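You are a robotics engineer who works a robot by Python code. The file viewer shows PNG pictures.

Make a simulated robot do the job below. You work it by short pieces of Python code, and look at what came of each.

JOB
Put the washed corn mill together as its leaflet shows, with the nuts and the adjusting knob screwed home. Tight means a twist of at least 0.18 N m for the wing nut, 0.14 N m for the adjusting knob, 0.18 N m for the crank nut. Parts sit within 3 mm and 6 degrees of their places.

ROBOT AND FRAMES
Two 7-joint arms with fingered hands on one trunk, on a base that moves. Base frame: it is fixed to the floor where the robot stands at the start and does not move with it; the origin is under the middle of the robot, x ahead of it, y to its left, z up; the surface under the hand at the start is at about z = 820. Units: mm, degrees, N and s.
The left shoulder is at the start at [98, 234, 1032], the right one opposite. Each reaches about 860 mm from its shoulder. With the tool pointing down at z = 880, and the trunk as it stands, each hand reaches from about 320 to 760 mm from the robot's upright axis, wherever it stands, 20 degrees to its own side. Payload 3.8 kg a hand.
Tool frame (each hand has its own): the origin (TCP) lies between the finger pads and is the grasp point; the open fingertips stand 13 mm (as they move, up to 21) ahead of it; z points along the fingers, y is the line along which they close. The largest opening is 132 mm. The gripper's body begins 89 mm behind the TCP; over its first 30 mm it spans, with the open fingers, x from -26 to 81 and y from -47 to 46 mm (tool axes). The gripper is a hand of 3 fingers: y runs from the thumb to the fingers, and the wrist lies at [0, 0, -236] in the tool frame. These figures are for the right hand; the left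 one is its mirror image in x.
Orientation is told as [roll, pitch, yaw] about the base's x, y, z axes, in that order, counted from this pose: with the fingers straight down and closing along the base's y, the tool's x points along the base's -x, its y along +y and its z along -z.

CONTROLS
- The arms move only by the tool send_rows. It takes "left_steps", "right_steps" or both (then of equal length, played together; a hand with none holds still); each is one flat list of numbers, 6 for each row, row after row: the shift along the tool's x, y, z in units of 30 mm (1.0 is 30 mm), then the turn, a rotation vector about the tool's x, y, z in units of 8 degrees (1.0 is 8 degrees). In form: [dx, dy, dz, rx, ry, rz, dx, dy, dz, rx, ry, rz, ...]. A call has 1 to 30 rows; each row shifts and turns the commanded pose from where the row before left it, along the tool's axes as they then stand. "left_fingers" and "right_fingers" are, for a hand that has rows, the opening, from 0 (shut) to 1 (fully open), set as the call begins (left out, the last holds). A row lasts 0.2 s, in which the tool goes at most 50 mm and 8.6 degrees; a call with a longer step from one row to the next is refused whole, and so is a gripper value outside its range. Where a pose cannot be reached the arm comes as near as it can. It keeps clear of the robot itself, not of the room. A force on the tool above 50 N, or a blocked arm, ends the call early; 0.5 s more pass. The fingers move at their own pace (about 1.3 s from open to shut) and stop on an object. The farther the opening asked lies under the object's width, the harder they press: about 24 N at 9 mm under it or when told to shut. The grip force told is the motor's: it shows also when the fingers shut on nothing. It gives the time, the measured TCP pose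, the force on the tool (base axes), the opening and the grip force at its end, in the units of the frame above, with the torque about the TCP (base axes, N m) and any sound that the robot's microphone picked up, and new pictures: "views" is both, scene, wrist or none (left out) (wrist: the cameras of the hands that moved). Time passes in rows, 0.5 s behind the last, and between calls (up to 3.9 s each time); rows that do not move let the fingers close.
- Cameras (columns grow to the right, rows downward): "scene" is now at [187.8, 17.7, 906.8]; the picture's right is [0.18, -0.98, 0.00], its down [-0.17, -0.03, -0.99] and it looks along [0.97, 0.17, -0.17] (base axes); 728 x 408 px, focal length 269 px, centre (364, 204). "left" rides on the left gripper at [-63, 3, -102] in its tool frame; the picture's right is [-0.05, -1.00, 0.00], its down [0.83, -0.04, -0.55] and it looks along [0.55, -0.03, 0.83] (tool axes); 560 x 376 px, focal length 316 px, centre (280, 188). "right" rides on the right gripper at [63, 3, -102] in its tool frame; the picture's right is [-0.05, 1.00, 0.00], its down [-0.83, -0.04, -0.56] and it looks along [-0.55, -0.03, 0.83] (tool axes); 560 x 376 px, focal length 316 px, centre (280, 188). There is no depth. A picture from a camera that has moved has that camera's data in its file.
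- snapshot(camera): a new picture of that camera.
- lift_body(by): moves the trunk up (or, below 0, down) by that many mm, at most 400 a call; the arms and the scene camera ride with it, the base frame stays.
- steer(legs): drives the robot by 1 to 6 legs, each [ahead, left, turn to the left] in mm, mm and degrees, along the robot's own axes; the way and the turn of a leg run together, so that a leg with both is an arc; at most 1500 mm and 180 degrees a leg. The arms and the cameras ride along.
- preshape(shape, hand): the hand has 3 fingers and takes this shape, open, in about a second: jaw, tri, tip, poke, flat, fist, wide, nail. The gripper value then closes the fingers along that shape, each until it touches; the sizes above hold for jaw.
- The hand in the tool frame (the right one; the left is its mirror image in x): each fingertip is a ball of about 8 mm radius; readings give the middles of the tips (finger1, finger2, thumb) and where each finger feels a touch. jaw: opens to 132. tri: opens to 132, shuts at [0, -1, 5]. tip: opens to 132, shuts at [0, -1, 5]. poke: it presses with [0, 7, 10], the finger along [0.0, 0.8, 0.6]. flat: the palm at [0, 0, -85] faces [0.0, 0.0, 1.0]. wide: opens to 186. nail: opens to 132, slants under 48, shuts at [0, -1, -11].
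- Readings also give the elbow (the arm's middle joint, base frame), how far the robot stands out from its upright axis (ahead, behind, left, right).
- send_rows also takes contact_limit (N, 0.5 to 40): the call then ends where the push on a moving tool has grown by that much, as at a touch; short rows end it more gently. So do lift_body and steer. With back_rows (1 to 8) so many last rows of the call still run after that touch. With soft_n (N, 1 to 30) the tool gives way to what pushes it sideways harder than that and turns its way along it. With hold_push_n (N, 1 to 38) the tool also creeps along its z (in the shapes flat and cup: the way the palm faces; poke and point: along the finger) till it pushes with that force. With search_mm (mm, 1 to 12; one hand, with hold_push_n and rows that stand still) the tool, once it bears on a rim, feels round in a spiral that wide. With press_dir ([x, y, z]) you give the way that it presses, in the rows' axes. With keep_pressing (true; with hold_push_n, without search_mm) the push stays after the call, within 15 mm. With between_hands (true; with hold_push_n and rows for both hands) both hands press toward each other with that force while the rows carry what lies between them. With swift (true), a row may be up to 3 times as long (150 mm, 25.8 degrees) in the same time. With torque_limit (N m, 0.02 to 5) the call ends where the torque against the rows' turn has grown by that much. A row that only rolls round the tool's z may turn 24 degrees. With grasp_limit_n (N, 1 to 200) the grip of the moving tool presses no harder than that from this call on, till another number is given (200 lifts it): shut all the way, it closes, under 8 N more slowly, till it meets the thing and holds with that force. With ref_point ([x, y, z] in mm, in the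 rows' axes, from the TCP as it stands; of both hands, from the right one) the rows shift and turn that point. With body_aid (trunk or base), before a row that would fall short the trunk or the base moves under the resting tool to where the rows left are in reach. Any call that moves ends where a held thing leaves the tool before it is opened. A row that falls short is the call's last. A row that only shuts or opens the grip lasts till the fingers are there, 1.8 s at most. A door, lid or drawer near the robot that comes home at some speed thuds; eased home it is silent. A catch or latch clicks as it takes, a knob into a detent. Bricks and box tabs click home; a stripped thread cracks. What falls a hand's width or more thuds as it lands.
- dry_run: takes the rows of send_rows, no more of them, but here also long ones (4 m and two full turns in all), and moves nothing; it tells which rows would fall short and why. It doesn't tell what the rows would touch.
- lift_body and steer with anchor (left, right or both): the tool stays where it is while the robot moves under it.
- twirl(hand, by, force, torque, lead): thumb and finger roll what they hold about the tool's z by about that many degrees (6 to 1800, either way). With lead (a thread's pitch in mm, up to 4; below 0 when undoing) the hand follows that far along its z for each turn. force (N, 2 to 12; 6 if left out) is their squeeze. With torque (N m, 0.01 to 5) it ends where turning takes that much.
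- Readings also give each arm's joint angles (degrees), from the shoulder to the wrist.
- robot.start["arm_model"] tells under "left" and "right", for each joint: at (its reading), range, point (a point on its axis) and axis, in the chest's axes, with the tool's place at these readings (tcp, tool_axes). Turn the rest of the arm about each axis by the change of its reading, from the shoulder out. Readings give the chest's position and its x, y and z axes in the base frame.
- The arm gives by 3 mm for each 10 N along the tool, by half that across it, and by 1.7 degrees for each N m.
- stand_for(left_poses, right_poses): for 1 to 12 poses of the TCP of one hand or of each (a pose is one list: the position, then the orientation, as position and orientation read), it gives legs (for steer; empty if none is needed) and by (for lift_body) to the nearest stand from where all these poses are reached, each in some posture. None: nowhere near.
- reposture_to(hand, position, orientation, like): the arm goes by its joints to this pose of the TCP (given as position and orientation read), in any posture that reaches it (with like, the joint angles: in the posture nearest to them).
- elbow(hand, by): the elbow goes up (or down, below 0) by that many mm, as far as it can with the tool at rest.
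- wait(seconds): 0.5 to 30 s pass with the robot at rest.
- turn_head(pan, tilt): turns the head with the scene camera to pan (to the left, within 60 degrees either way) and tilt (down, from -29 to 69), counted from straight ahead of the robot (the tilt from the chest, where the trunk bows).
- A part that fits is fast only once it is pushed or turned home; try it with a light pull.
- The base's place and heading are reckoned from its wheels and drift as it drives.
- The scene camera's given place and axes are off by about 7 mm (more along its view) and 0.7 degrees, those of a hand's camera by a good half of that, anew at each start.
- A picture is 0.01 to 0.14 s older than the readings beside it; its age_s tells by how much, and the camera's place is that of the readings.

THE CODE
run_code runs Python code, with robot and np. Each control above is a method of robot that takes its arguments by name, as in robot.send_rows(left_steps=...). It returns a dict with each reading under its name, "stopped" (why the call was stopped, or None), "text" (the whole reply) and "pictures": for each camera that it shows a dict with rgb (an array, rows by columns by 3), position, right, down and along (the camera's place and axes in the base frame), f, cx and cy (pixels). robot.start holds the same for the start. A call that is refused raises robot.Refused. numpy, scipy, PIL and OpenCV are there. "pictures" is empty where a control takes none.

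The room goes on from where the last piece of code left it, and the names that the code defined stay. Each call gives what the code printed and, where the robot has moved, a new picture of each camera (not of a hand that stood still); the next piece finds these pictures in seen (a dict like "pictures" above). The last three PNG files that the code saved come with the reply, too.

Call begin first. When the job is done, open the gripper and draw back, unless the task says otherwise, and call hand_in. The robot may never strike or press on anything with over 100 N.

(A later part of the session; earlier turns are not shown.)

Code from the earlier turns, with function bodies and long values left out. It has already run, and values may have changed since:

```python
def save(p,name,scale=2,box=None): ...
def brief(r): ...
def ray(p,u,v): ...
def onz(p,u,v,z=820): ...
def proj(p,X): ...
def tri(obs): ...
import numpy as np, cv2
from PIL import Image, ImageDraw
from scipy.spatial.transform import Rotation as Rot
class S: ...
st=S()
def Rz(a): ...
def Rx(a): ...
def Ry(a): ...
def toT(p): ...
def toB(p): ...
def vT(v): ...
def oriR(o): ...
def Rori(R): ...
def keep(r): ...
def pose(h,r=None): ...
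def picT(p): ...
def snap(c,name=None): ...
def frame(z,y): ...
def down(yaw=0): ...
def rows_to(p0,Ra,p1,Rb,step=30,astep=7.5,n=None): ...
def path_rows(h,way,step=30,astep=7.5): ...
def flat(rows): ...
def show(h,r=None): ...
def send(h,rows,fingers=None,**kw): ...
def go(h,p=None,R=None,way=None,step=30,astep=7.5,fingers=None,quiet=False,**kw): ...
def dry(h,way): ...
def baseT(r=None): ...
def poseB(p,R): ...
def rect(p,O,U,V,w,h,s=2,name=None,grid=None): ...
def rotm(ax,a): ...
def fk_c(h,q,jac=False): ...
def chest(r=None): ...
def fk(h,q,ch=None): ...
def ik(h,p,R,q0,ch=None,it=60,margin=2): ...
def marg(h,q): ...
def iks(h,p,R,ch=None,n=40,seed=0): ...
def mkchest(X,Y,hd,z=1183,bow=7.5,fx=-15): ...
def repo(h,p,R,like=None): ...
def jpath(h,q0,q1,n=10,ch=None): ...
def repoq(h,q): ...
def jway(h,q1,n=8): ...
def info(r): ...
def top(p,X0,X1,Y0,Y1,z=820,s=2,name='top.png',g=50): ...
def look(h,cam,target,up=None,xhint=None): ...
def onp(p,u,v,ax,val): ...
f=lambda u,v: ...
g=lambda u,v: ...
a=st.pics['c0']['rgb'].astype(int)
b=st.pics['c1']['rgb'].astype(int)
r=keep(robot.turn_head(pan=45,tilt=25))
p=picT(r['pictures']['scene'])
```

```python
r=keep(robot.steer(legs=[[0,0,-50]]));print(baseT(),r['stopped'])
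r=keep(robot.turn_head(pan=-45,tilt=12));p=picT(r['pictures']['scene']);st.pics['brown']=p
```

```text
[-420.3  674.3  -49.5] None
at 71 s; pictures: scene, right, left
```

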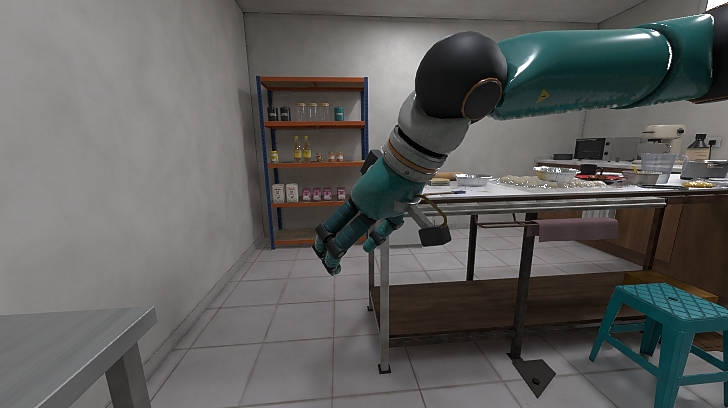

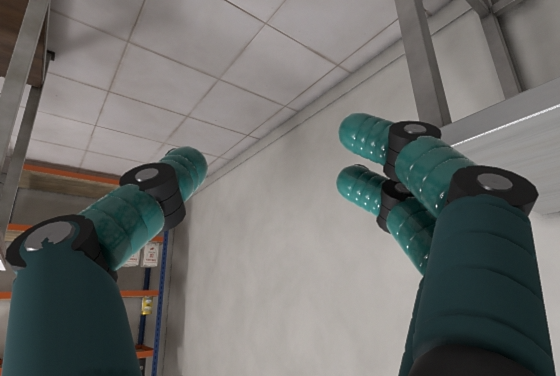

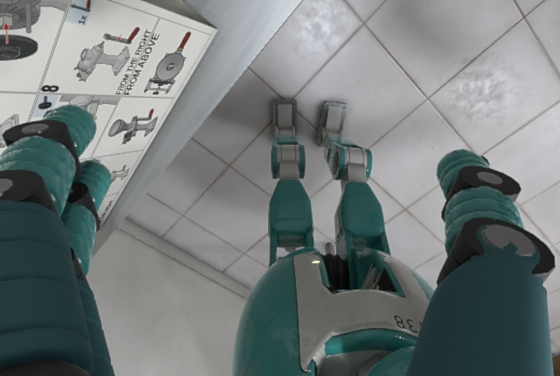

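```python
def drive(X,Y,hd=None,turn_first=False,**kw):
    b=baseT();legs=[]
    hd=b[2] if hd is None else hd
    if turn_first and abs(hd-b[2])>0.3: legs.append([0,0,float(hd-b[2])]);h0=hd
    else: h0=b[2]
    d=Rz(h0).T@[X-b[0],Y-b[1],0]
    if np.linalg.norm(d)>1: legs.append([float(d[0]),float(d[1]),0])
    if not turn_first and abs(hd-b[2])>0.3: legs.append([0,0,float(hd-b[2])])
    r=keep(robot.steer(legs=legs,**kw));print('base',baseT(),r['stopped'],r['stands out']);info(r);return r
r=drive(-400,220,0)
r=keep(robot.turn_head(pan=25,tilt=25));show('right');show('left')
zc=np.array([-0.07,1,0]);nrm=np.array([-0.867,-0.06,0.497])
for y in (nrm,-nrm):
    for P in ([96,478,930],[50,-60,930]):
        print(P,y)
        for q in iks('right',P,frame(zc,y))[:5]: print('  ',np.round(q),np.round(marg('right',q).min()),fk('right',q)[2][3])
```

```text
base [-401.9  215.5   -0.4] None [546.0, 280.0, 446.0, 611.0]
right t=77.8 p=[ 30.  -86.9 958.7] z=[0.596, -0.011, -0.803] y=[0.017, 1.0, -0.001] F=[-0.1 -0.1  0.5] M=[0.02, -0.02, 0.05] w=52.6 g=0.0 elb=[-278. -330. 1185.] q=[46.9, 86.9, -45.4, 136.9, -130.1, 68.8, 161.2] 
left t=77.8 p=[  56.2  355.5 1161. ] z=[-0.002, 0.0, -1.0] y=[0.007, 1.0, -0.0] F=[-0.2 -0.4 -0.8] M=[-0.01, 0.01, -0.03] w=131.9 g=0.0 elb=[ -91.  582. 1275.] q=[100.3, 51.7, -53.9, 88.8, -77.9, 113.0, -27.0] 
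[96, 478, 930] [-0.9 -0.1  0.5]
   [ 75.  -1. -75.  26.   0.  55.   3.] 22.0 [-108.3   78.4 1048.5]
   [  85.   -2. -117.   26.   52.   59.   -9.] 21.0 [ -99.7   91.8 1078. ]
   [ 71.  -3. -60.  26. -19.  55.   7.] 20.0 [-114.7   80.5 1038.3]
   [ 71.  -3. -59.  26. -20.  56.   8.] 20.0 [-115.1   80.6 1037.5]
   [ 69.  -4. -49.  25. -31.  57.  10.] 19.0 [-119.3   83.2 1032.2]
[50, -60, 930] [-0.9 -0.1  0.5]
   [ 45.  57. -51.  51. -14.  96.   7.] 19.0 [-204.2 -257.3 1051.1]
   [ 44.  56. -47.  51. -17.  96.   8.] 19.0 [-206.4 -255.9 1045.7]
   [  67.   61. -103.   51.   21.   97.  -12.] 18.0 [-162.1 -249.7 1117.1]
   [ 40.  52. -32.  50. -29.  98.  14.] 17.0 [-213.2 -246.2 1022.9]
   [ 38.  48. -20.  50. -38. 101.  18.] 14.0 [-216.4 -235.  1005.4]
[96, 478, 930] [ 0.9  0.1 -0.5]
   [  85.   -3. -120.   26. -125.  -60.   -9.] 20.0 [ -99.7   93.3 1079.5]
   [  81.   -1. -102.   26. -147.  -57.   -5.] 17.0 [-101.    84.3 1068.1]
   [ 67.  -7. -35.  26. 132. -59.  14.] 16.0 [-125.9   88.  1024.9]
   [ 67.  -7. -33.  25. 129. -59.  14.] 16.0 [-127.    89.6 1024.3]
   [ 66.  -8. -27.  25. 123. -60.  15.] 15.0 [-129.4   92.2 1022.5]
[50, -60, 930] [ 0.9  0.1 -0.5]
   [  38.   47.  -19.   50.  141. -101.   19.] 14.0 [-216.6 -234.  1004. ]
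   [  38.   47.  -19.   50.  141. -102.   19.] 13.0 [-216.7 -233.6 1003.4]
   [  77.   57. -131.   51.   39.  102.  159.] 13.0 [-134.8 -226.5 1140. ]
   [  70.   60. -112.   51. -153.  -98.  -15.] 11.0 [-153.3 -243.6 1126.1]
   [  37.   43.  -10.   50.  -47.  104. -158.] 11.0 [-216.8 -222.1  990.8]
at 78 s; pictures: scene, right, left
```

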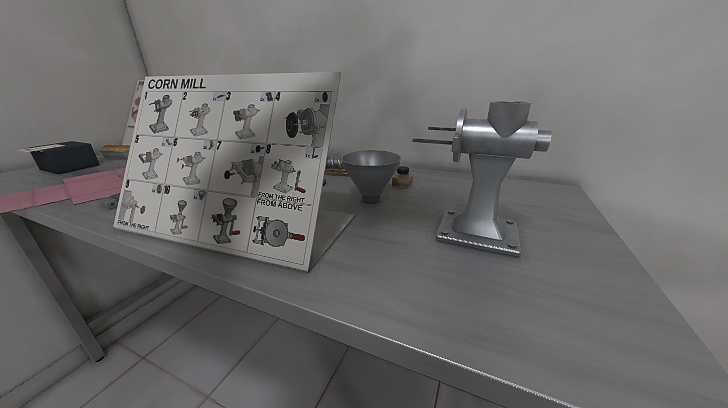

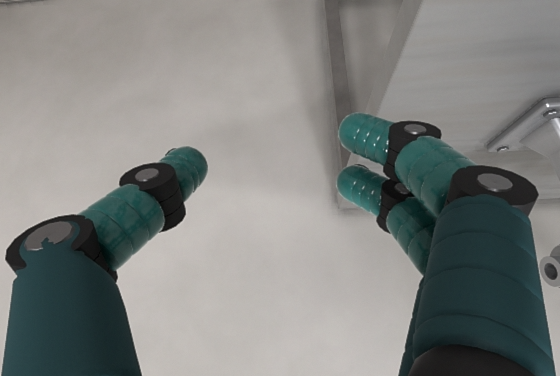

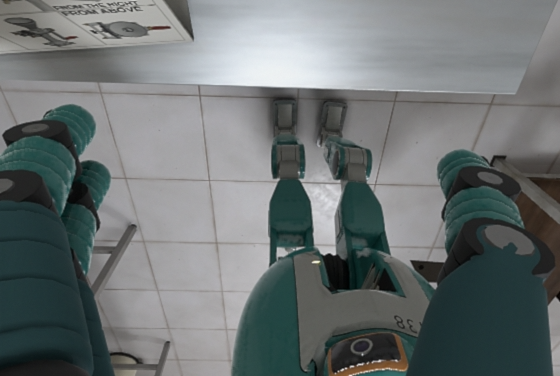

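```python
sc=picT(seen['scene']);lc=picT(seen['left']);st.pics['cardhome']=sc
print('BR',onz(sc,308,272,821),onz(lc,193,41,821),'rear',onz(sc,354,214,822),'BL',onz(sc,113,227,821))
print('TR',onp(sc,341,72,2,1082),onp(sc,341,72,1,474),'mill base',onz(sc,436,240),onz(sc,521,257))
print('table corner',onz(lc,516,93),onz(lc,0,81),onz(sc,578,185))
Rc=frame([0,1,0],[-0.867,0,0.497])
q,e=ik('right',[40,100,1060],Rc,[55,45,-70,60,0,85,0]);print(q,e)
jpath('right',st.last['right_joint angles'],q,8)
```

```text
BR [ 38.  456.1 821. ] [ 44.2 466.3 821. ] rear [224.6 476.8 822. ] BL [ -7.1 858.7 821. ]
TR [ 345.4  563.4 1082. ] [ 185.   474.  1078.6] mill base [199.9 307.8 820. ] [206.1 179.  820. ]
table corner [ -3.1  20.9 820. ] [-18.5 736.8 820. ] [617.1  26.1 820. ]
[ 59.4  71.7 -65.4  96.9   3.5  53.6  10.4] 0.14669987001606713
0.0 [  47.   87.  -45.  137. -130.   69.  161.] tcp [ 30. -86. 959.] elb [-277. -330. 1185.] wr [-111.  -84. 1149.]
0.12 [  48.   85.  -48.  132. -113.   67.  142.] tcp [  0. -66. 922.] elb [-268. -326. 1178.] wr [ -89.  -90. 1139.]
0.25 [ 50.  83. -50. 127. -97.  65. 123.] tcp [-29. -37. 903.] elb [-259. -323. 1172.] wr [ -68.  -97. 1129.]
0.38 [ 52.  81. -53. 122. -80.  63. 105.] tcp [-52.  -3. 904.] elb [-250. -318. 1166.] wr [ -47. -104. 1118.]
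0.5 [ 53.  79. -55. 117. -63.  61.  86.] tcp [-64.  31. 921.] elb [-241. -313. 1161.] wr [ -28. -110. 1106.]
0.62 [ 55.  77. -58. 112. -47.  59.  67.] tcp [-61.  63. 950.] elb [-231. -308. 1156.] wr [ -10. -117. 1095.]
0.75 [ 56.  76. -60. 107. -30.  57.  48.] tcp [-41.  87. 986.] elb [-222. -302. 1151.] wr [   8. -123. 1083.]
0.88 [ 58.  74. -63. 102. -13.  55.  29.] tcp [  -7.  100. 1025.] elb [-213. -296. 1147.] wr [  24. -130. 1071.]
1.0 [ 59.  72. -65.  97.   4.  54.  10.] tcp [  40.  100. 1060.] elb [-203. -289. 1144.] wr [  40. -136. 1060.]
at 78 s; pictures: none, as the robot has not moved
```

```python
r=go('right',[30,-86,1040],None,quiet=True)
r=go('right',way=jway('right',q));info(r)
Rc=frame([-0.07,1,0],[-0.867,-0.06,0.497])
r=go('right',way=[([90,250,990],Rc),([109,410,945],Rc)],fingers=0.3);info(r)
p=snap('right');print(proj(p,[107,468,945]),proj(p,[42,462,821]),proj(p,[185,474,1080]))
```

```text
right t=83.6 p=[  40.4  100.7 1059.9] z=[0.002, 1.0, 0.002] y=[-0.868, 0.001, 0.497] F=[-0.4 -0.3  0.2] M=[-0.0, 0.02, -0.02] w=52.6 g=0.1 elb=[-229. -250. 1008.] q=[35.2, 50.7, -19.7, 96.1, -39.4, 63.0, 44.3] 
right t=86.6 p=[107.8 408.5 943.5] z=[-0.074, 0.997, -0.003] y=[-0.865, -0.063, 0.498] F=[ 0.1  0.6 -0.8] M=[-0.01, -0.01, 0.0] w=39.9 g=0.0 elb=[-125.   15.  999.] q=[60.4, 5.1, -37.3, 43.8, -50.0, 58.5, 22.9] 
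[275.4 124.2] [ 229.1 -329.2] [286.  305.9]
at 87 s; pictures: scene, right
```

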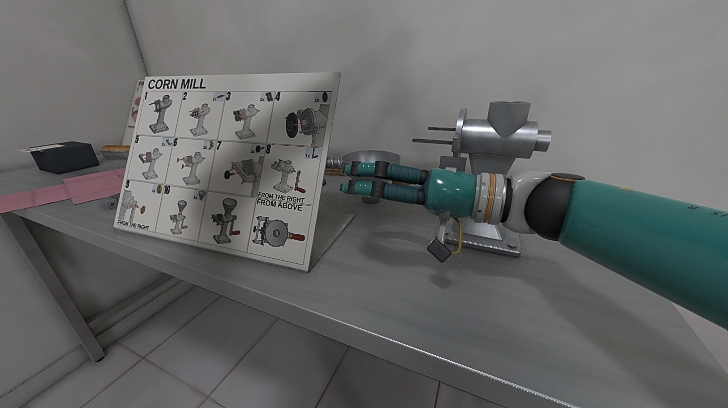

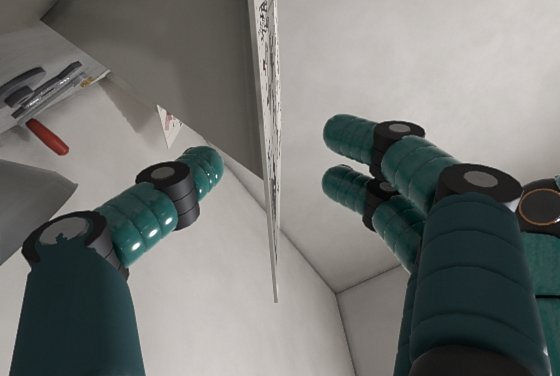

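```python
P,R=pose('right')
r=go('right',P+Rc@[0,-5,74],Rc,step=15,contact_limit=4)
r=send('right',[[0]*6]*2,fingers=0,grasp_limit_n=10);show('right');info(r)
st.cardgrip0=pose('right')
```

```text
right t=90.2 p=[104.4 482.4 941.5] z=[-0.067, 0.998, -0.002] y=[-0.866, -0.057, 0.497] F=[ 0.2 -0.1  1. ] M=[0.01, 0.01, 0.0] w=39.9 g=0.0 elb=[-120.  115. 1062.] q=[74.4, -10.2, -33.8, 11.9, -44.0, 63.1, 8.8] 
right t=92.7 p=[104.1 482.9 941.7] z=[-0.067, 0.998, -0.002] y=[-0.866, -0.057, 0.497] F=[-0.5  1.1  1. ] M=[0.01, -0.06, -0.01] w=1.7 g=9.5 elb=[-120.  115. 1062.] q=[74.4, -10.2, -33.8, 12.0, -44.0, 63.1, 8.8] 
    right_touch [[11.7, -0.6, 3.8], [-10.7, -1.1, 5.4], [-0.2, -3.9, 3.2]]
at 93 s; pictures: scene, right
```

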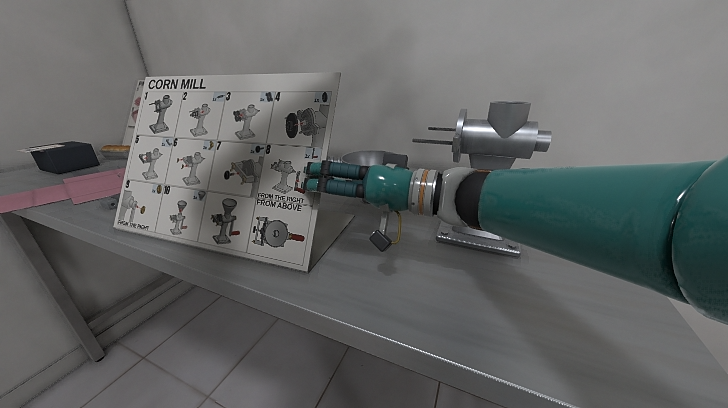

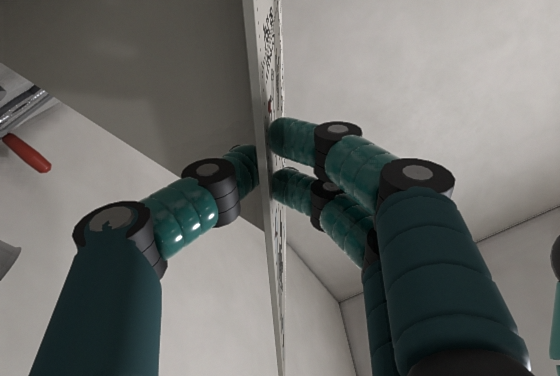

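```python
Rc2=Rz(-3)@Rc
r=go('right',[62,400,943],Rc2,step=8,contact_limit=8);info(r)
sc=snap('scene')
```

```text
right t=96.9 p=[ 65.8 400.8 943.1] z=[-0.019, 1.0, 0.002] y=[-0.868, -0.017, 0.495] F=[0.6 0.  0. ] M=[-0.01, -0.04, 0.02] w=1.0 g=10.3 elb=[-154.  -32.  960.] q=[50.4, 11.6, -41.5, 66.7, -54.3, 46.3, 31.1] 
    right_touch [[11.7, -1.6, 5.2], [-11.4, -0.9, 4.4], [0.2, -4.0, 4.2]]
at 97 s; pictures: scene, right
```

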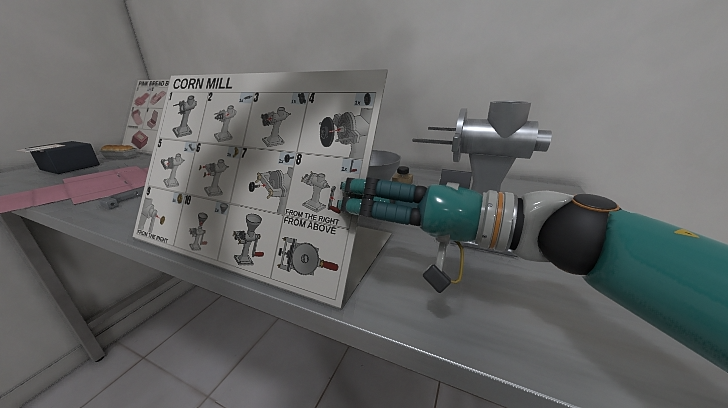

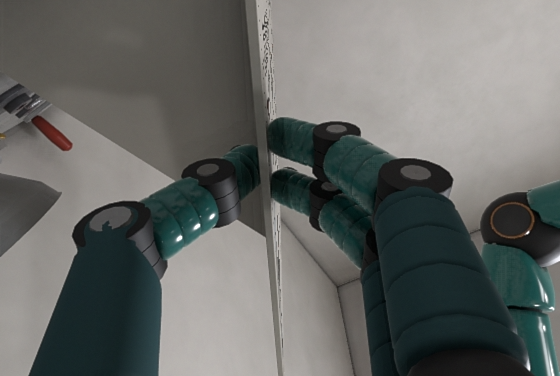

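```python
print(onz(sc,391,233,822),onz(sc,342,309,821),onz(sc,133,239,821))
Rc3=Rz(-1.5)@Rc
d=dry('right',[([66,180,943],Rc3),([70,-30,943],Rc3)])
r=go('right',way=[([64,250,943],Rc3),([66,150,943],Rc3)],step=10,contact_limit=8);info(r)
sc=snap('scene')
```

```text
[186.3 384.4 822. ] [ -1.1 379.5 821. ] [-15.5 779.1 821. ]
6 rows: every row is in reach
right fingertips at the last pose, as now bent (base frame): [[210.0, 235.0, 935.0], [214.0, 223.0, 955.0], [214.0, 215.0, 938.0]]
right t=107.3 p=[ 64.9 150.5 942.5] z=[-0.035, 0.999, -0.0] y=[-0.87, -0.03, 0.492] F=[-0.2  0.5 -1.4] M=[-0.02, -0.07, 0.0] w=0.1 g=9.8 elb=[-206. -188.  972.] q=[38.6, 37.8, -30.4, 76.0, -42.1, 67.7, 27.7] 
    right_touch [[12.1, -0.1, 4.9], [-10.7, -0.5, 4.6], [-0.3, -3.8, 4.1]]
at 107 s; pictures: scene, right
```

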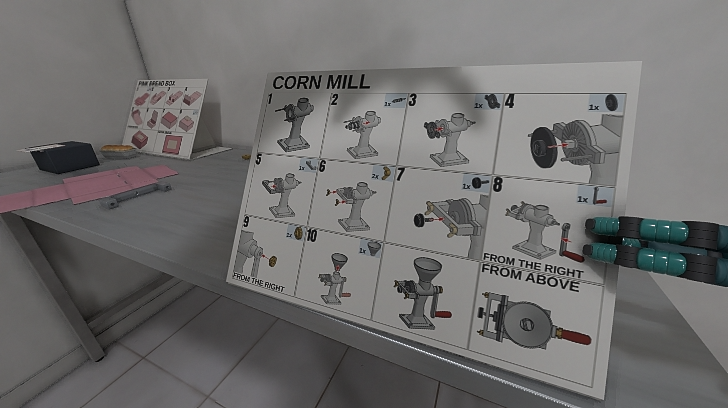

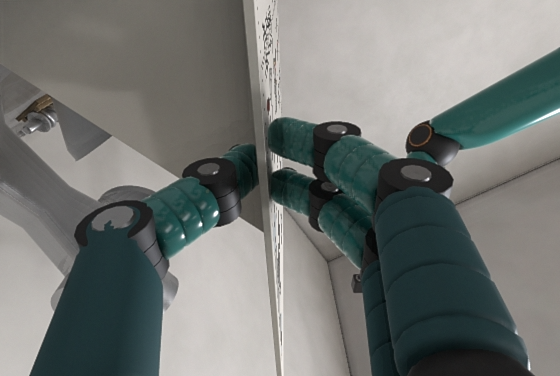

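```python
save(sc,'a.png',3,(220,60,650,400))
r=go('right',[70,-40,943],Rc3,step=10,contact_limit=8);info(r)
if not r['stopped']:
    r=send('right',[[0]*6]*2,fingers=0.35);show('right')
    r=go('right',[72,-105,943],Rc3,step=15,contact_limit=5)
    r=keep(robot.turn_head(pan=-5,tilt=25))
```

```text
right t=115.3 p=[ 72.7 -40.6 943.1] z=[-0.05, 0.999, -0.005] y=[-0.866, -0.041, 0.498] F=[ 0.6  0.6 -1.2] M=[0.0, -0.06, -0.02] w=0.3 g=9.9 elb=[-201. -234. 1016.] q=[41.3, 48.1, -25.5, 50.8, -34.5, 96.5, 18.9] 
    right_touch [[12.3, -1.4, 5.1], [-13.0, -1.4, 4.7], [-0.4, -4.4, 3.7]]
right t=116.9 p=[ 72.6 -40.3 943.5] z=[-0.052, 0.999, -0.004] y=[-0.865, -0.043, 0.5] F=[ 0.1 -0.  -0.2] M=[0.01, -0.02, 0.02] w=45.5 g=0.1 elb=[-201. -234. 1016.] q=[41.3, 48.1, -25.5, 50.9, -34.5, 96.5, 19.1] 
right t=119.9 p=[  70.9 -104.7  943.4] z=[-0.04, 0.999, -0.001] y=[-0.868, -0.035, 0.495] F=[-0.3 -0.2  0.8] M=[-0.0, 0.02, -0.01] w=45.5 g=0.0 elb=[-178. -229. 1041.] q=[47.7, 48.3, -26.6, 31.0, -35.5, 110.2, 12.8]
at 121 s; pictures: scene, right, a.png
```

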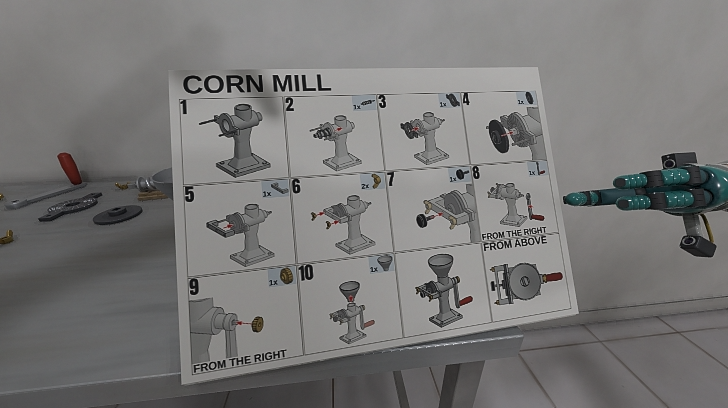

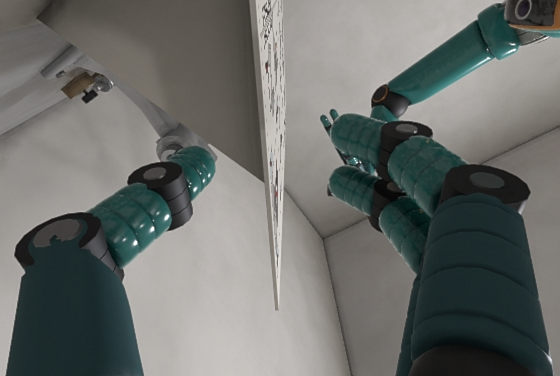

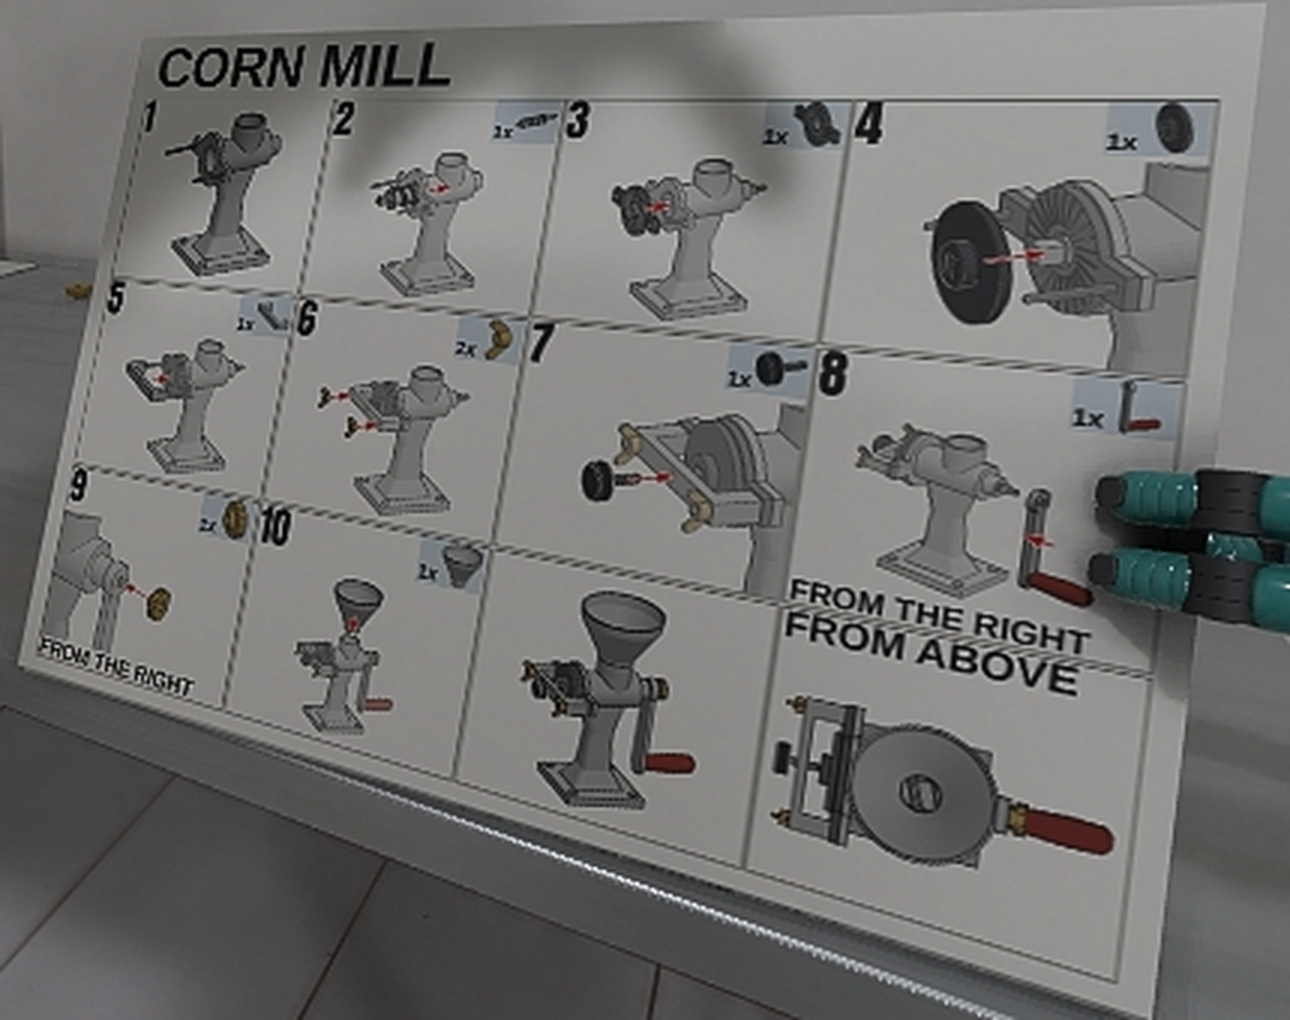

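```python
Rp=frame([0.6,0.3,-0.74],[-0.6,0.8,0])
r=go('right',way=[([-60,-130,990],Rc3),([-20,-130,1230],Rp)]);info(r)
ch=mkchest(-220,620,-45)
def side(roll):  # tool z=-Y; roll 0: left camera on top, fingers(y) toward +X
    return Rot.from_rotvec([0,-np.radians(roll),0]).as_matrix()@frame([0,-1,0],[1,0,0])
print(side(0))
def rep(h,P,R,ch,n=3):
    qs=iks(h,P,R,ch,n=25); print(P,len(qs))
    for q in qs[:n]: print('   ',np.round(q),np.round(marg(h,q).min()),np.round(fk(h,q,ch)[2][3]))
for roll in (0,90,-90): 
    print('roll',roll);rep('left',[255,380,985],side(roll),ch)
for yaw in (0,-90,90,180):
    print('yaw',yaw);rep('left',[418,801,830],down(yaw),ch)
```

```text
right t=124.7 p=[ -20.5 -131.9 1230. ] z=[0.604, 0.302, -0.737] y=[-0.533, 0.841, -0.092] F=[ 0.3  0.1 -0.4] M=[-0.02, -0.01, -0.03] w=45.7 g=0.1 elb=[-393. -338. 1271.] q=[-28.3, 102.0, 70.2, 116.6, -67.2, 71.5, 91.1] 
[[ 0.  1.  0.]
 [ 0.  0. -1.]
 [-1.  0.  0.]]
roll 0
[255, 380, 985] 20
    [ 11.  24.   2. 113.  86. -41.  38.] 31.0 [ 85. 843. 888.]
    [ 15.  52. -21. 113. 116. -11.  25.] 31.0 [182. 906. 980.]
    [ 22.  63. -34. 113.  34.   6. 114.] 31.0 [ 217.  910. 1030.]
roll 90
[255, 380, 985] 18
    [ 11.  31.  -3. 113.  89. -34. -51.] 31.0 [109. 864. 905.]
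    [ 11.  34.  -5. 113.  91. -31. -51.] 31.0 [118. 872. 913.]
    [ 11.  18.   7. 113.  82. -47. -53.] 31.0 [ 66. 821. 877.]
roll -90
[255, 380, 985] 20
    [ 11.  23.   3. 113. -95.  42. -52.] 31.0 [ 81. 838. 885.]
    [ 11.  34.  -5. 113. -88.  30. -51.] 31.0 [120. 874. 914.]
    [ 11.  17.   8. 113. -98.  48. -53.] 31.0 [ 62. 817. 875.]
yaw 0
[418, 801, 830] 15
    [ 66. 101. -96.  93. -75.  51. -45.] 46.0 [ 232.  948. 1249.]
    [   1.   80.   -3.   91. -100.   81.  -43.] 34.0 [ 197.  995. 1119.]
    [   1.   72.    5.   91. -108.   89.  -45.] 26.0 [ 188.  991. 1082.]
yaw -90
[418, 801, 830] 14
    [ 20.  98. -42.  92.  98. -60.  47.] 49.0 [ 220.  973. 1211.]
    [ 24.  99. -46.  93.  99. -59.  47.] 48.0 [ 222.  970. 1216.]
    [  74.  101. -106.   93.  106.  -49.   45.] 41.0 [ 234.  943. 1254.]
yaw 90
[418, 801, 830] 16
    [   2.   86.  -10.   91.   85.  -75. -132.] 40.0 [ 204.  993. 1148.]
    [  1.  83.  -6.  91. -98.  78.  47.] 37.0 [ 200.  995. 1132.]
    [   1.   79.   -2.   91.   79.  -81. -133.] 34.0 [ 196.  995. 1117.]
yaw 180
[418, 801, 830] 14
    [  7.  92. -22.  92.  91. -68. -42.] 47.0 [ 212.  986. 1179.]
    [ 47. 101. -74.  93. 103. -54. -44.] 46.0 [ 228.  957. 1236.]
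    [  3.  86. -11.  91. -94.  74. 138.] 34.0 [ 204.  993. 1150.]
at 125 s; pictures: scene, right
```

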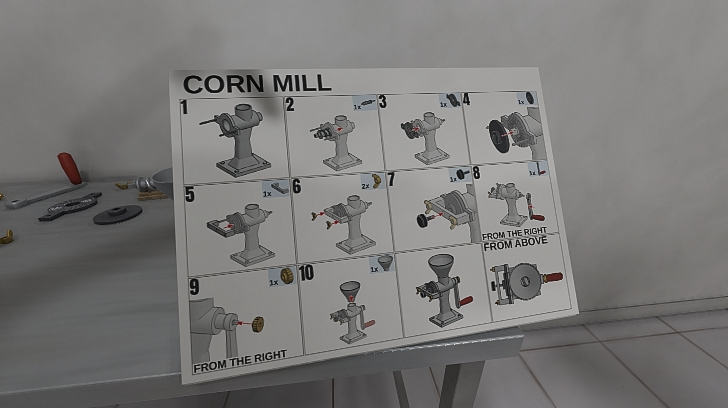

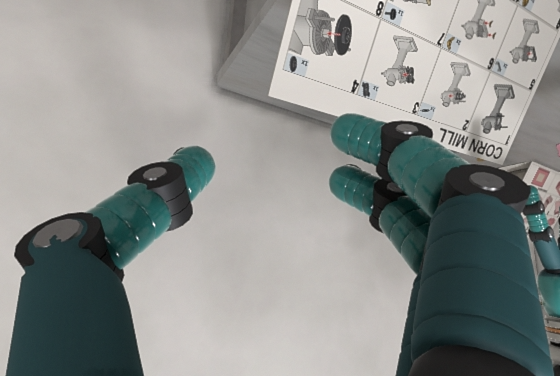

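```python
r=drive(-330,630,-45)
r=keep(robot.turn_head(pan=25,tilt=28))
show('left');show('right')
```

```text
base [-334.1  632.9  -44.8] None [546.0, 280.0, 445.0, 626.0]
left t=132.1 p=[  93.8  415.  1160.5] z=[0.0, 0.0, -1.0] y=[0.702, 0.712, 0.0] F=[-0.8  0.5 -0.3] M=[-0.06, -0.02, 0.01] w=131.9 g=0.0 elb=[ 149.  681. 1278.] q=[100.3, 51.7, -53.9, 88.8, -77.9, 113.0, -27.0] 
right t=132.1 p=[-297.6  117.7 1228.2] z=[0.644, -0.202, -0.738] y=[0.204, 0.975, -0.089] F=[-0.2  0.5  0.3] M=[0.0, 0.0, -0.03] w=45.7 g=0.1 elb=[-709.  232. 1271.] q=[-28.3, 102.0, 70.1, 116.6, -67.1, 71.4, 90.9]
at 132 s; pictures: scene, right, left
```

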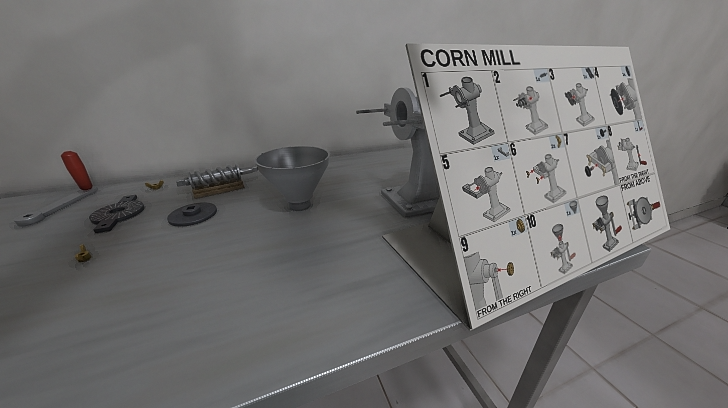

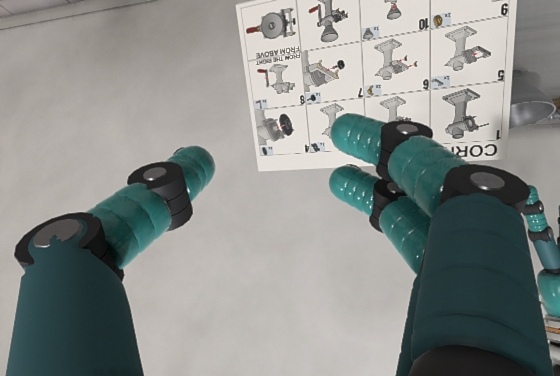

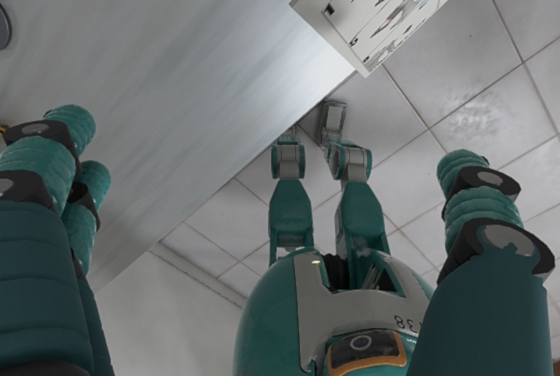

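```python
lc=picT(seen['left']);sc=picT(seen['scene'])
for uv in [(268,265),(250,285),(238,320),(232,370)]: print(uv,onz(lc,*uv,820),onz(lc,*uv,950),onz(lc,*uv,1050))
print('edge',onz(lc,355,74),onz(lc,95,292),onz(sc,240,405),onz(sc,460,323))
print('card',onz(sc,472,329),onz(sc,383,235),onz(lc,365,77))
```

```text
(268, 265) [-206.3  711.9  820. ] [-104.8  612.3  950. ] [ -26.6  535.8 1050. ]
(250, 285) [-225.7  781.9  820. ] [-118.4  661.8  950. ] [ -35.9  569.5 1050. ]
(238, 320) [-295.5  890.3  820. ] [-167.8  738.4  950. ] [ -69.5  621.6 1050. ]
(232, 370) [-444.8 1067.6  820. ] [-273.2  863.7  950. ] [-141.3  706.9 1050. ]
edge [-11.1 369.8 820. ] [ -19.2 1047.9  820. ] [-20.8 581.5 820. ] [-15.8 365.8 820. ]
card [-26.  358.6 820. ] [161.7 378.5 820. ] [-23.5 361.8 820. ]
at 132 s; pictures: none, as the robot has not moved
```

```python
r=drive(-232,640,-45)
q0=st.last['left_joint angles']
for roll in (0,-90):
    q,e=ik('left',[255,500,1080],side(roll),[40,70,-50,110,-90,30,-140 if roll==0 else -50]);print(roll,q,e)
    q,e=ik('left',[255,500,1080],side(roll),[40,70,-50,110,90,-30,40 if roll==0 else 130]);print(roll,q,e)
d=dry('left',[([255,500,1140],side(-90))])
```

```text
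base [-230.9  642.3  -44.3] None [549.0, 280.0, 449.0, 623.0]
0 [  -1.    71.2   -0.6  126.8  -39.    11.6 -161.3] 0.0035189645556898404
0 [ -1.   71.2  -0.6 126.8 141.  -11.6  18.7] 0.003498808974518477
-90 [ -1.   71.2  -0.6 126.8 -39.   11.6 -71.3] 0.003521427782974527
-90 [ -1.   71.2  -0.6 126.8 141.  -11.6 108.7] 0.003501260516198238
4 rows: every row is in reach
left fingertips at the last pose, as now bent (base frame): [[768.0, 185.0, 1066.0], [761.0, 208.0, 1066.0], [766.0, 197.0, 1215.0]]
at 133 s; pictures: scene, right, left
```

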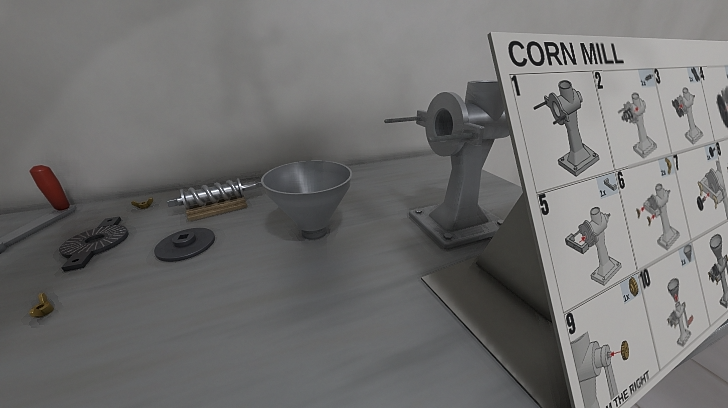

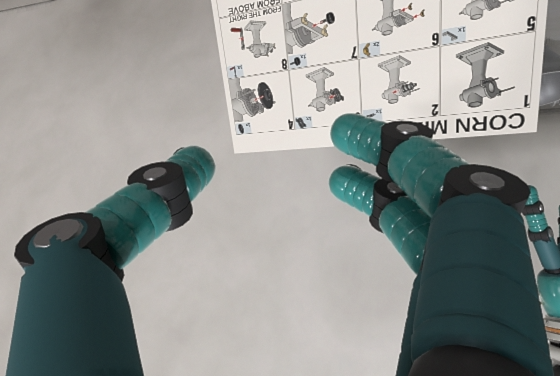

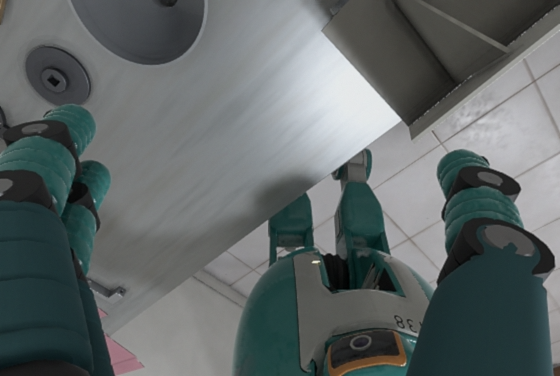

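```python
st.pics['standA']=snap('scene')
r=go('left',way=[([270,520,1170],down(-45)),([270,500,1120],side(-60))]);info(r)
q,e=ik('left',[270,500,1120],side(0),[20,80,-25,120,100,-15,50]);print(q,e)
```

```text
left t=137.1 p=[ 267.8  502.7 1126.3] z=[-0.024, -0.985, -0.171] y=[0.522, 0.134, -0.843] F=[-0.1 -0.1  0.6] M=[-0.0, -0.01, 0.05] w=131.9 g=0.0 elb=[ 190. 1000. 1283.] q=[67.0, 109.8, -76.2, 128.2, 52.2, 18.3, -171.8] 
[  1.8  72.6   4.6 124.8 131.2 -15.6  34.6] 0.002805220074118107
at 137 s; pictures: scene, right, left
```

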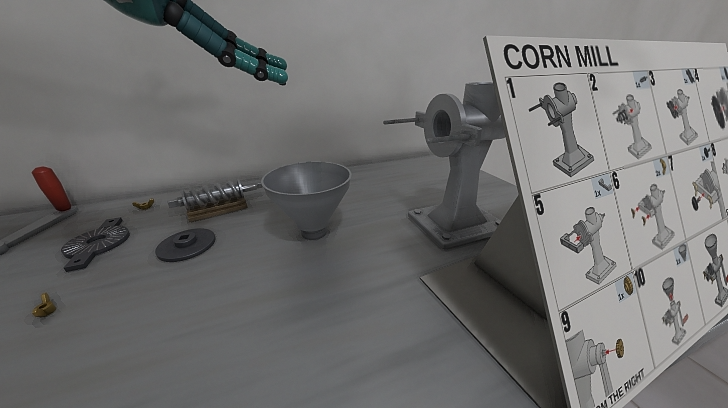

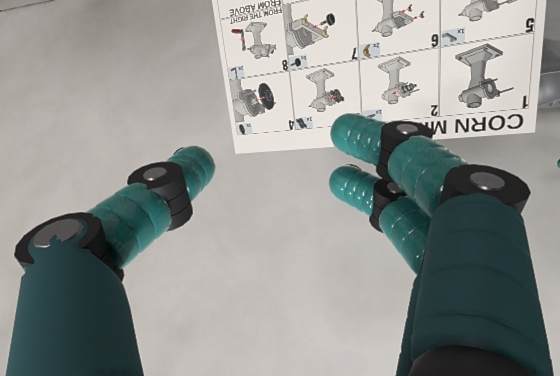

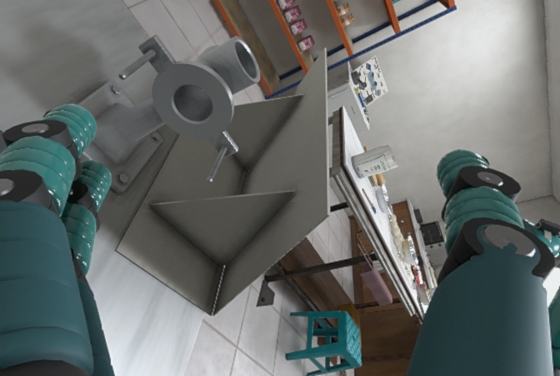

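```python
st.pics['L0']=snap('left')
q,e=ik('left',[280,520,1140],side(0),[40,90,-50,125,-60,-10,-160+360-360+180+0]);print(q,e)
qs=iks('left',[280,520,1140],side(0))
for q in qs[:8]: print(np.round(q),np.round(fk('left',q)[2][3]))
q,e=ik('left',[280,520,1140],side(0),[10,85,-10,120,150,-15,20]);print(q,e)
try: r=repo('left',[280,520,1140],side(0),q)
except Exception as ex: print(ex)
```

```text
[  42.1  110.8  -57.1  126.3 -113.1  -32.   -66.1] 0.009850073778432328
[ -10.   97.    5.  123. -135.  -20.  -48.] [ 183. 1029. 1215.]
[-10.  96.   5. 123.  43.  19. 134.] [ 182. 1030. 1212.]
[ -8.  91.   6. 123.  27.  16. 148.] [ 180. 1035. 1186.]
[  1.  66.  15. 124. 119. -27.  47.] [ 161. 1016. 1050.]
[   0.   66.   15.  124.  -61.   27. -133.] [ 162. 1016. 1051.]
[  9.  44.  24. 125.  98. -50.  60.] [139. 944. 955.]
[  11.   41.   25.  125.  -83.   53. -120.] [136. 933. 947.]
[ 13.  37.  27. 125.  94. -58.  61.] [131. 912. 933.]
[ -4.4  79.7  10.1 123.8 156.  -15.9  15.4] 0.0034225392734697872
<string>:49: UserWarning: Gimbal lock detected. Setting third angle to zero since it is not possible to uniquely determine all angles.
left t=141.6 p=[ 280.   520.9 1140.6] z=[-0.002, -1.0, 0.0] y=[1.0, -0.002, -0.002] F=[ 0.3  0.  -0.1] M=[-0.01, 0.03, -0.01] w=131.9 g=0.0 elb=[ 173. 1033. 1122.] q=[-4.9, 79.7, 10.8, 124.1, 156.3, -15.8, 15.2]
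at 142 s; pictures: scene, left
```

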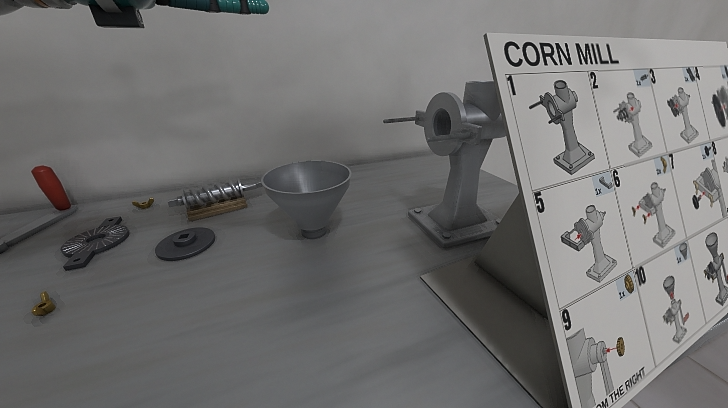

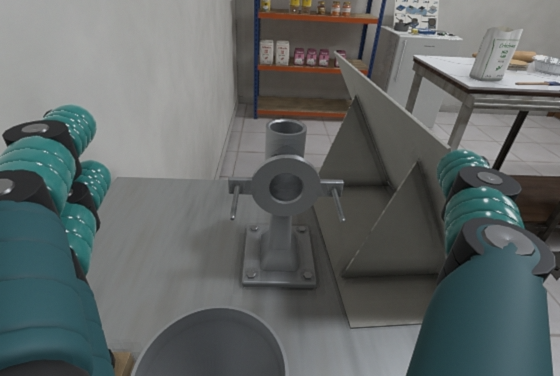

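```python
import warnings; warnings.filterwarnings('ignore')
st.cal={'left':(np.zeros(3),np.zeros(3)),'right':(np.zeros(3),np.zeros(3))}
def shot(h,name=None,settle=True):
    if settle: keep(robot.wait(seconds=0.5))
    p=snap(h); p['tool']=pose(h); p['raw']={k:p[k].copy() for k in ('position','right','down','along')}; p['hand']=h
    p=applycal(p)
    if name: st.pics[name]=p
    return p
def applycal(p,cal=None):
    dt,dr=cal if cal is not None else st.cal[p['hand']]
    C=np.column_stack([p['raw'][k] for k in ('right','down','along')])
    q=dict(p);q['position']=p['raw']['position']+C@dt
    C2=C@Rot.from_rotvec(np.radians(dr)).as_matrix()
    q['right'],q['down'],q['along']=C2.T
    return q
shot('left','M0')
views=[([258,430,1030],side(0)),([300,430,1020],Rz(-12)@side(55)),([258,400,1000],side(0)),([240,440,1030],Rz(8)@side(-60))]
for i,(P,R) in enumerate(views):
    r=go('left',P,R);info(r);shot('left',f'M{i+1}')
def mosaic(names,cols=2,s=1.5,name='mos.png'):
    ims=[cv2.resize(st.pics[n]['rgb'],None,fx=s,fy=s,interpolation=cv2.INTER_CUBIC) for n in names]
    while len(ims)%cols: ims.append(ims[0]*0)
    Image.fromarray(np.vstack([np.hstack(ims[i:i+cols]) for i in range(0,len(ims),cols)])).save(name)
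mosaic(['M1','M2','M3','M4'],s=1.25)
```

```text
left t=143.6 p=[ 258.1  427.5 1030.2] z=[-0.002, -1.0, 0.0] y=[1.0, -0.002, 0.0] F=[-0.5  0.2  1.1] M=[0.0, 0.01, 0.01] w=131.9 g=0.0 elb=[ 195.  959. 1031.] q=[16.3, 63.4, -20.4, 117.5, 132.7, -7.7, 18.9] 
left t=146.0 p=[ 299.5  432.  1020.2] z=[-0.212, -0.977, 0.004] y=[0.557, -0.117, 0.822] F=[ 0.2 -0.5 -0.3] M=[-0.02, -0.0, -0.01] w=131.9 g=0.1 elb=[174. 897. 965.] q=[20.0, 45.6, -2.7, 97.0, 123.4, -46.4, -35.4] 
left t=148.5 p=[258.5 398.8 999.4] z=[0.003, -1.0, -0.002] y=[1.0, 0.003, -0.003] F=[ 0.1  0.3 -0.9] M=[0.02, -0.02, -0.01] w=131.9 g=0.1 elb=[ 195.  930. 1005.] q=[20.3, 57.0, -25.1, 111.8, 127.2, -8.0, 19.5] 
left t=151.4 p=[ 241.6  440.5 1030.8] z=[0.143, -0.99, -0.0] y=[0.49, 0.071, -0.869] F=[ 0.  -0.3 -0.1] M=[0.02, -0.02, -0.01] w=131.9 g=0.1 elb=[ 199.  972. 1054.] q=[15.2, 68.7, -27.5, 127.5, 142.4, 11.7, 69.5]
at 152 s; pictures: scene, left, mos.png
```

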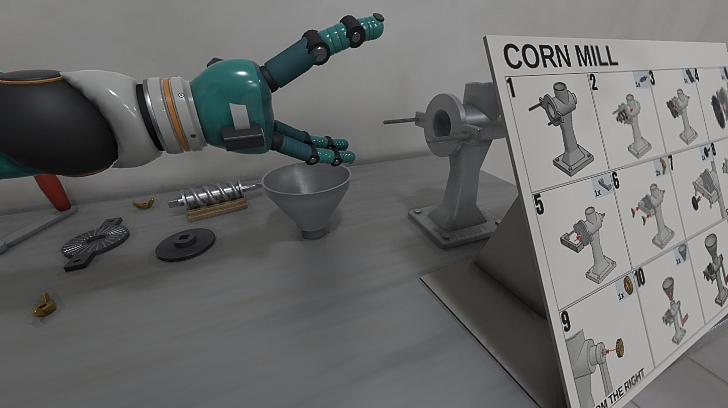

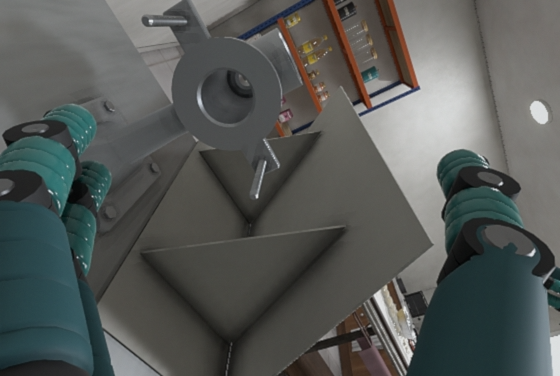

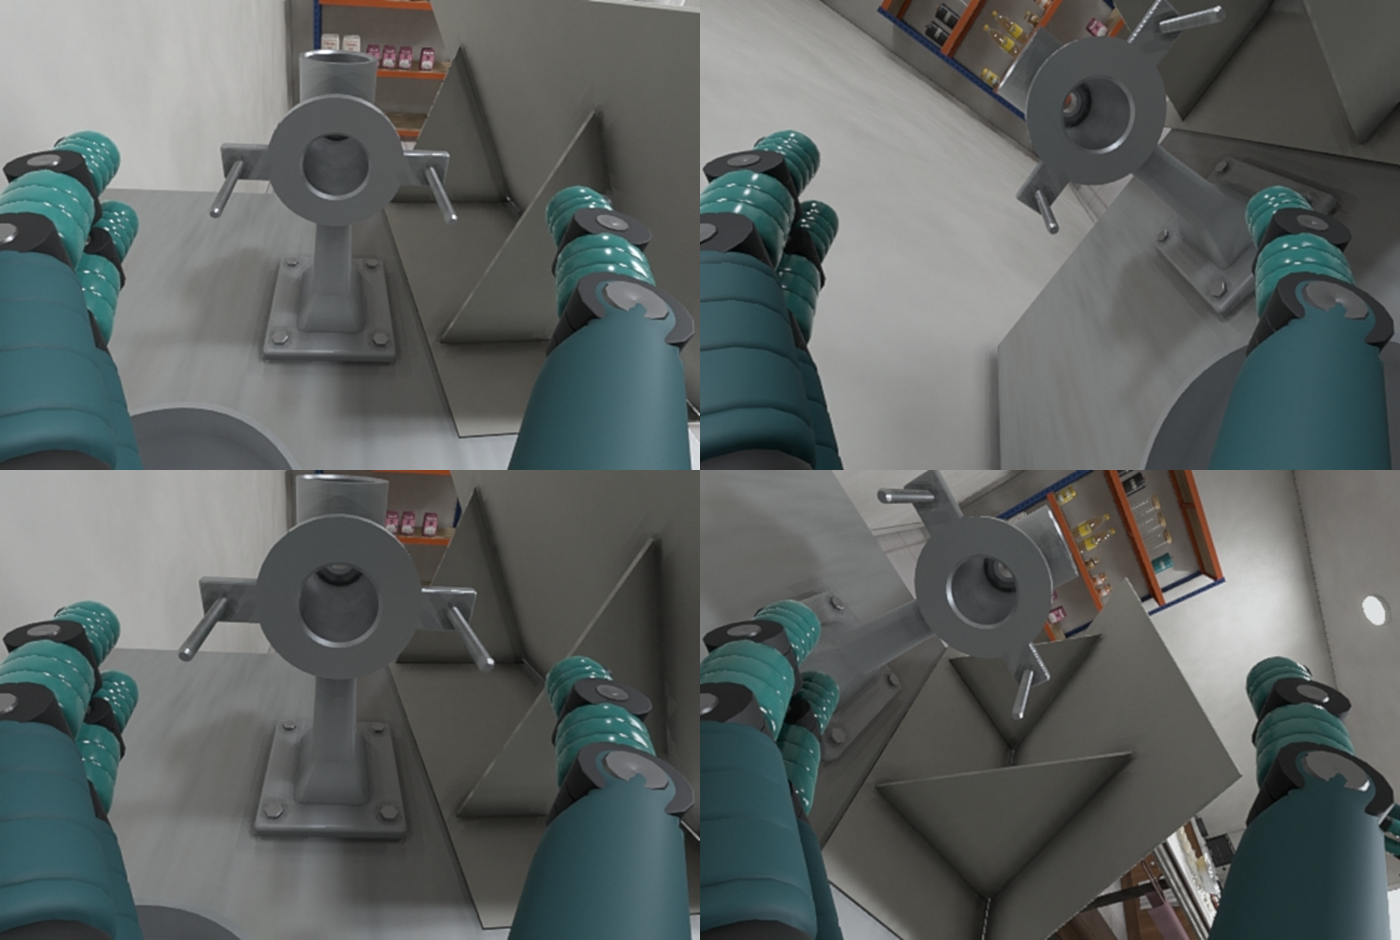

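```python
k=1.25
clk={'far':{'M1':(216,212),'M2':(1052-700,227),'M3':(185,655-470),'M4':(883-700,496-470)},
 'near':{'M1':(452,217),'M2':(1219-700,14),'M3':(488,665-470),'M4':(1018-700,714-470)},
 'b1':{'M1':(280,337),'M2':(1218-700,288),'M3':(274,808-470),'M4':(839-700,736-470)},
 'b2':{'M1':(379,339),'M3':(387,811-470)},
 'b3':{'M1':(292,262),'M2':(1163-700,235),'M3':(289,724-470),'M4':(839-700,603-470)},
 'b4':{'M1':(372,264),'M2':(1223-700,168),'M3':(379,727-470),'M4':(894-700,681-470)},
 'ap':{'M1':(595,110),'M3':(653,538-470),'M4':(1132-700,753-470)},
 'gf':{'M1':(441,341),'M3':(457,814-470),'M4':(876-700,785-470)}}
tracks=[[(n,u/k,v/k) for n,(u,v) in c.items()] for c in clk.values()]
for n,t in zip(clk,tracks): print(n,*tri([(st.pics[a],u,v) for a,u,v in t]))
sift=cv2.SIFT_create(contrastThreshold=0.02)
def feats(p):
    g=cv2.resize(cv2.cvtColor(p['rgb'],cv2.COLOR_RGB2GRAY),None,fx=2,fy=2,interpolation=cv2.INTER_CUBIC)
    kp,d=sift.detectAndCompute(g,None);pt=(np.array([q.pt for q in kp])+.25)/2
    c=p['rgb'][np.clip(pt[:,1].astype(int),0,g.shape[0]//2-1),np.clip(pt[:,0].astype(int),0,g.shape[1]//2-1)].astype(int)
    return pt,d
def match(a,b,tol=4):
    pa,da=feats(st.pics[a]);pb,db=feats(st.pics[b]);out=[]
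    for m,n in cv2.BFMatcher().knnMatch(da,db,k=2):
        if m.distance<.75*n.distance:
            u,w=pa[m.queryIdx],pb[m.trainIdx]
            if np.linalg.norm(u-w)<3: continue
            X,e=tri([(st.pics[a],*u),(st.pics[b],*w)])
            if np.abs(e).max()<tol and (X-st.pics[a]['position'])@st.pics[a]['along']>120: out.append([(a,*u),(b,*w)])
    return out
import itertools
names=['L0','M0','M1','M2','M3','M4']
p=st.pics['L0'];p['raw']={k_:p[k_].copy() for k_ in ('position','right','down','along')};p['hand']='left'
mt=[]
for a,b in itertools.combinations(names[1:],2):
    m=match(a,b);print(a,b,len(m),end='; ');mt+=m
```

```text
far [320.6 366.5 991.8] [array([0.3, 1.8]), array([1.2, 6. ]), array([ 1.6, -0.9]), array([ 7.8, -0. ])]
near [202.  358.3 989.9] [array([1.9, 2. ]), array([-1.8,  8.3]), array([ 0. , -1.4]), array([4.7, 1. ])]
b1 [ 273.2  465.4 1000.8] [array([ 5.4, 36.4]), array([-11.2, -46.2]), array([-10.7,  66.2]), array([ 22.1, -55.1])]
b2 [221.9 296.6 829.3] [array([ 0., -0.]), array([-0.,  0.])]
b3 [306.5 210.1 842. ] [array([0.6, 0.1]), array([-0.9,  2.4]), array([0.7, 0.6]), array([2.3, 0.2])]
b4 [222.  193.3 830.7] [array([1. , 0.1]), array([-0.7,  2.2]), array([0.1, 0.5]), array([ 1.6, -0.1])]
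ap [  95.9  270.3 1025.2] [array([0.6, 0.6]), array([-3.3,  2.1]), array([2., 0.])]
gf [158.3 272.6 802.4] [array([-0.1,  0.1]), array([-1. , -0.4]), array([0.5, 0.9])]
M0 M1 47; M0 M2 19; M0 M3 25; M0 M4 18; M1 M2 24; M1 M3 80; M1 M4 34; M2 M3 38; M2 M4 38; M3 M4 33;
at 152 s; pictures: none, as the robot has not moved
```

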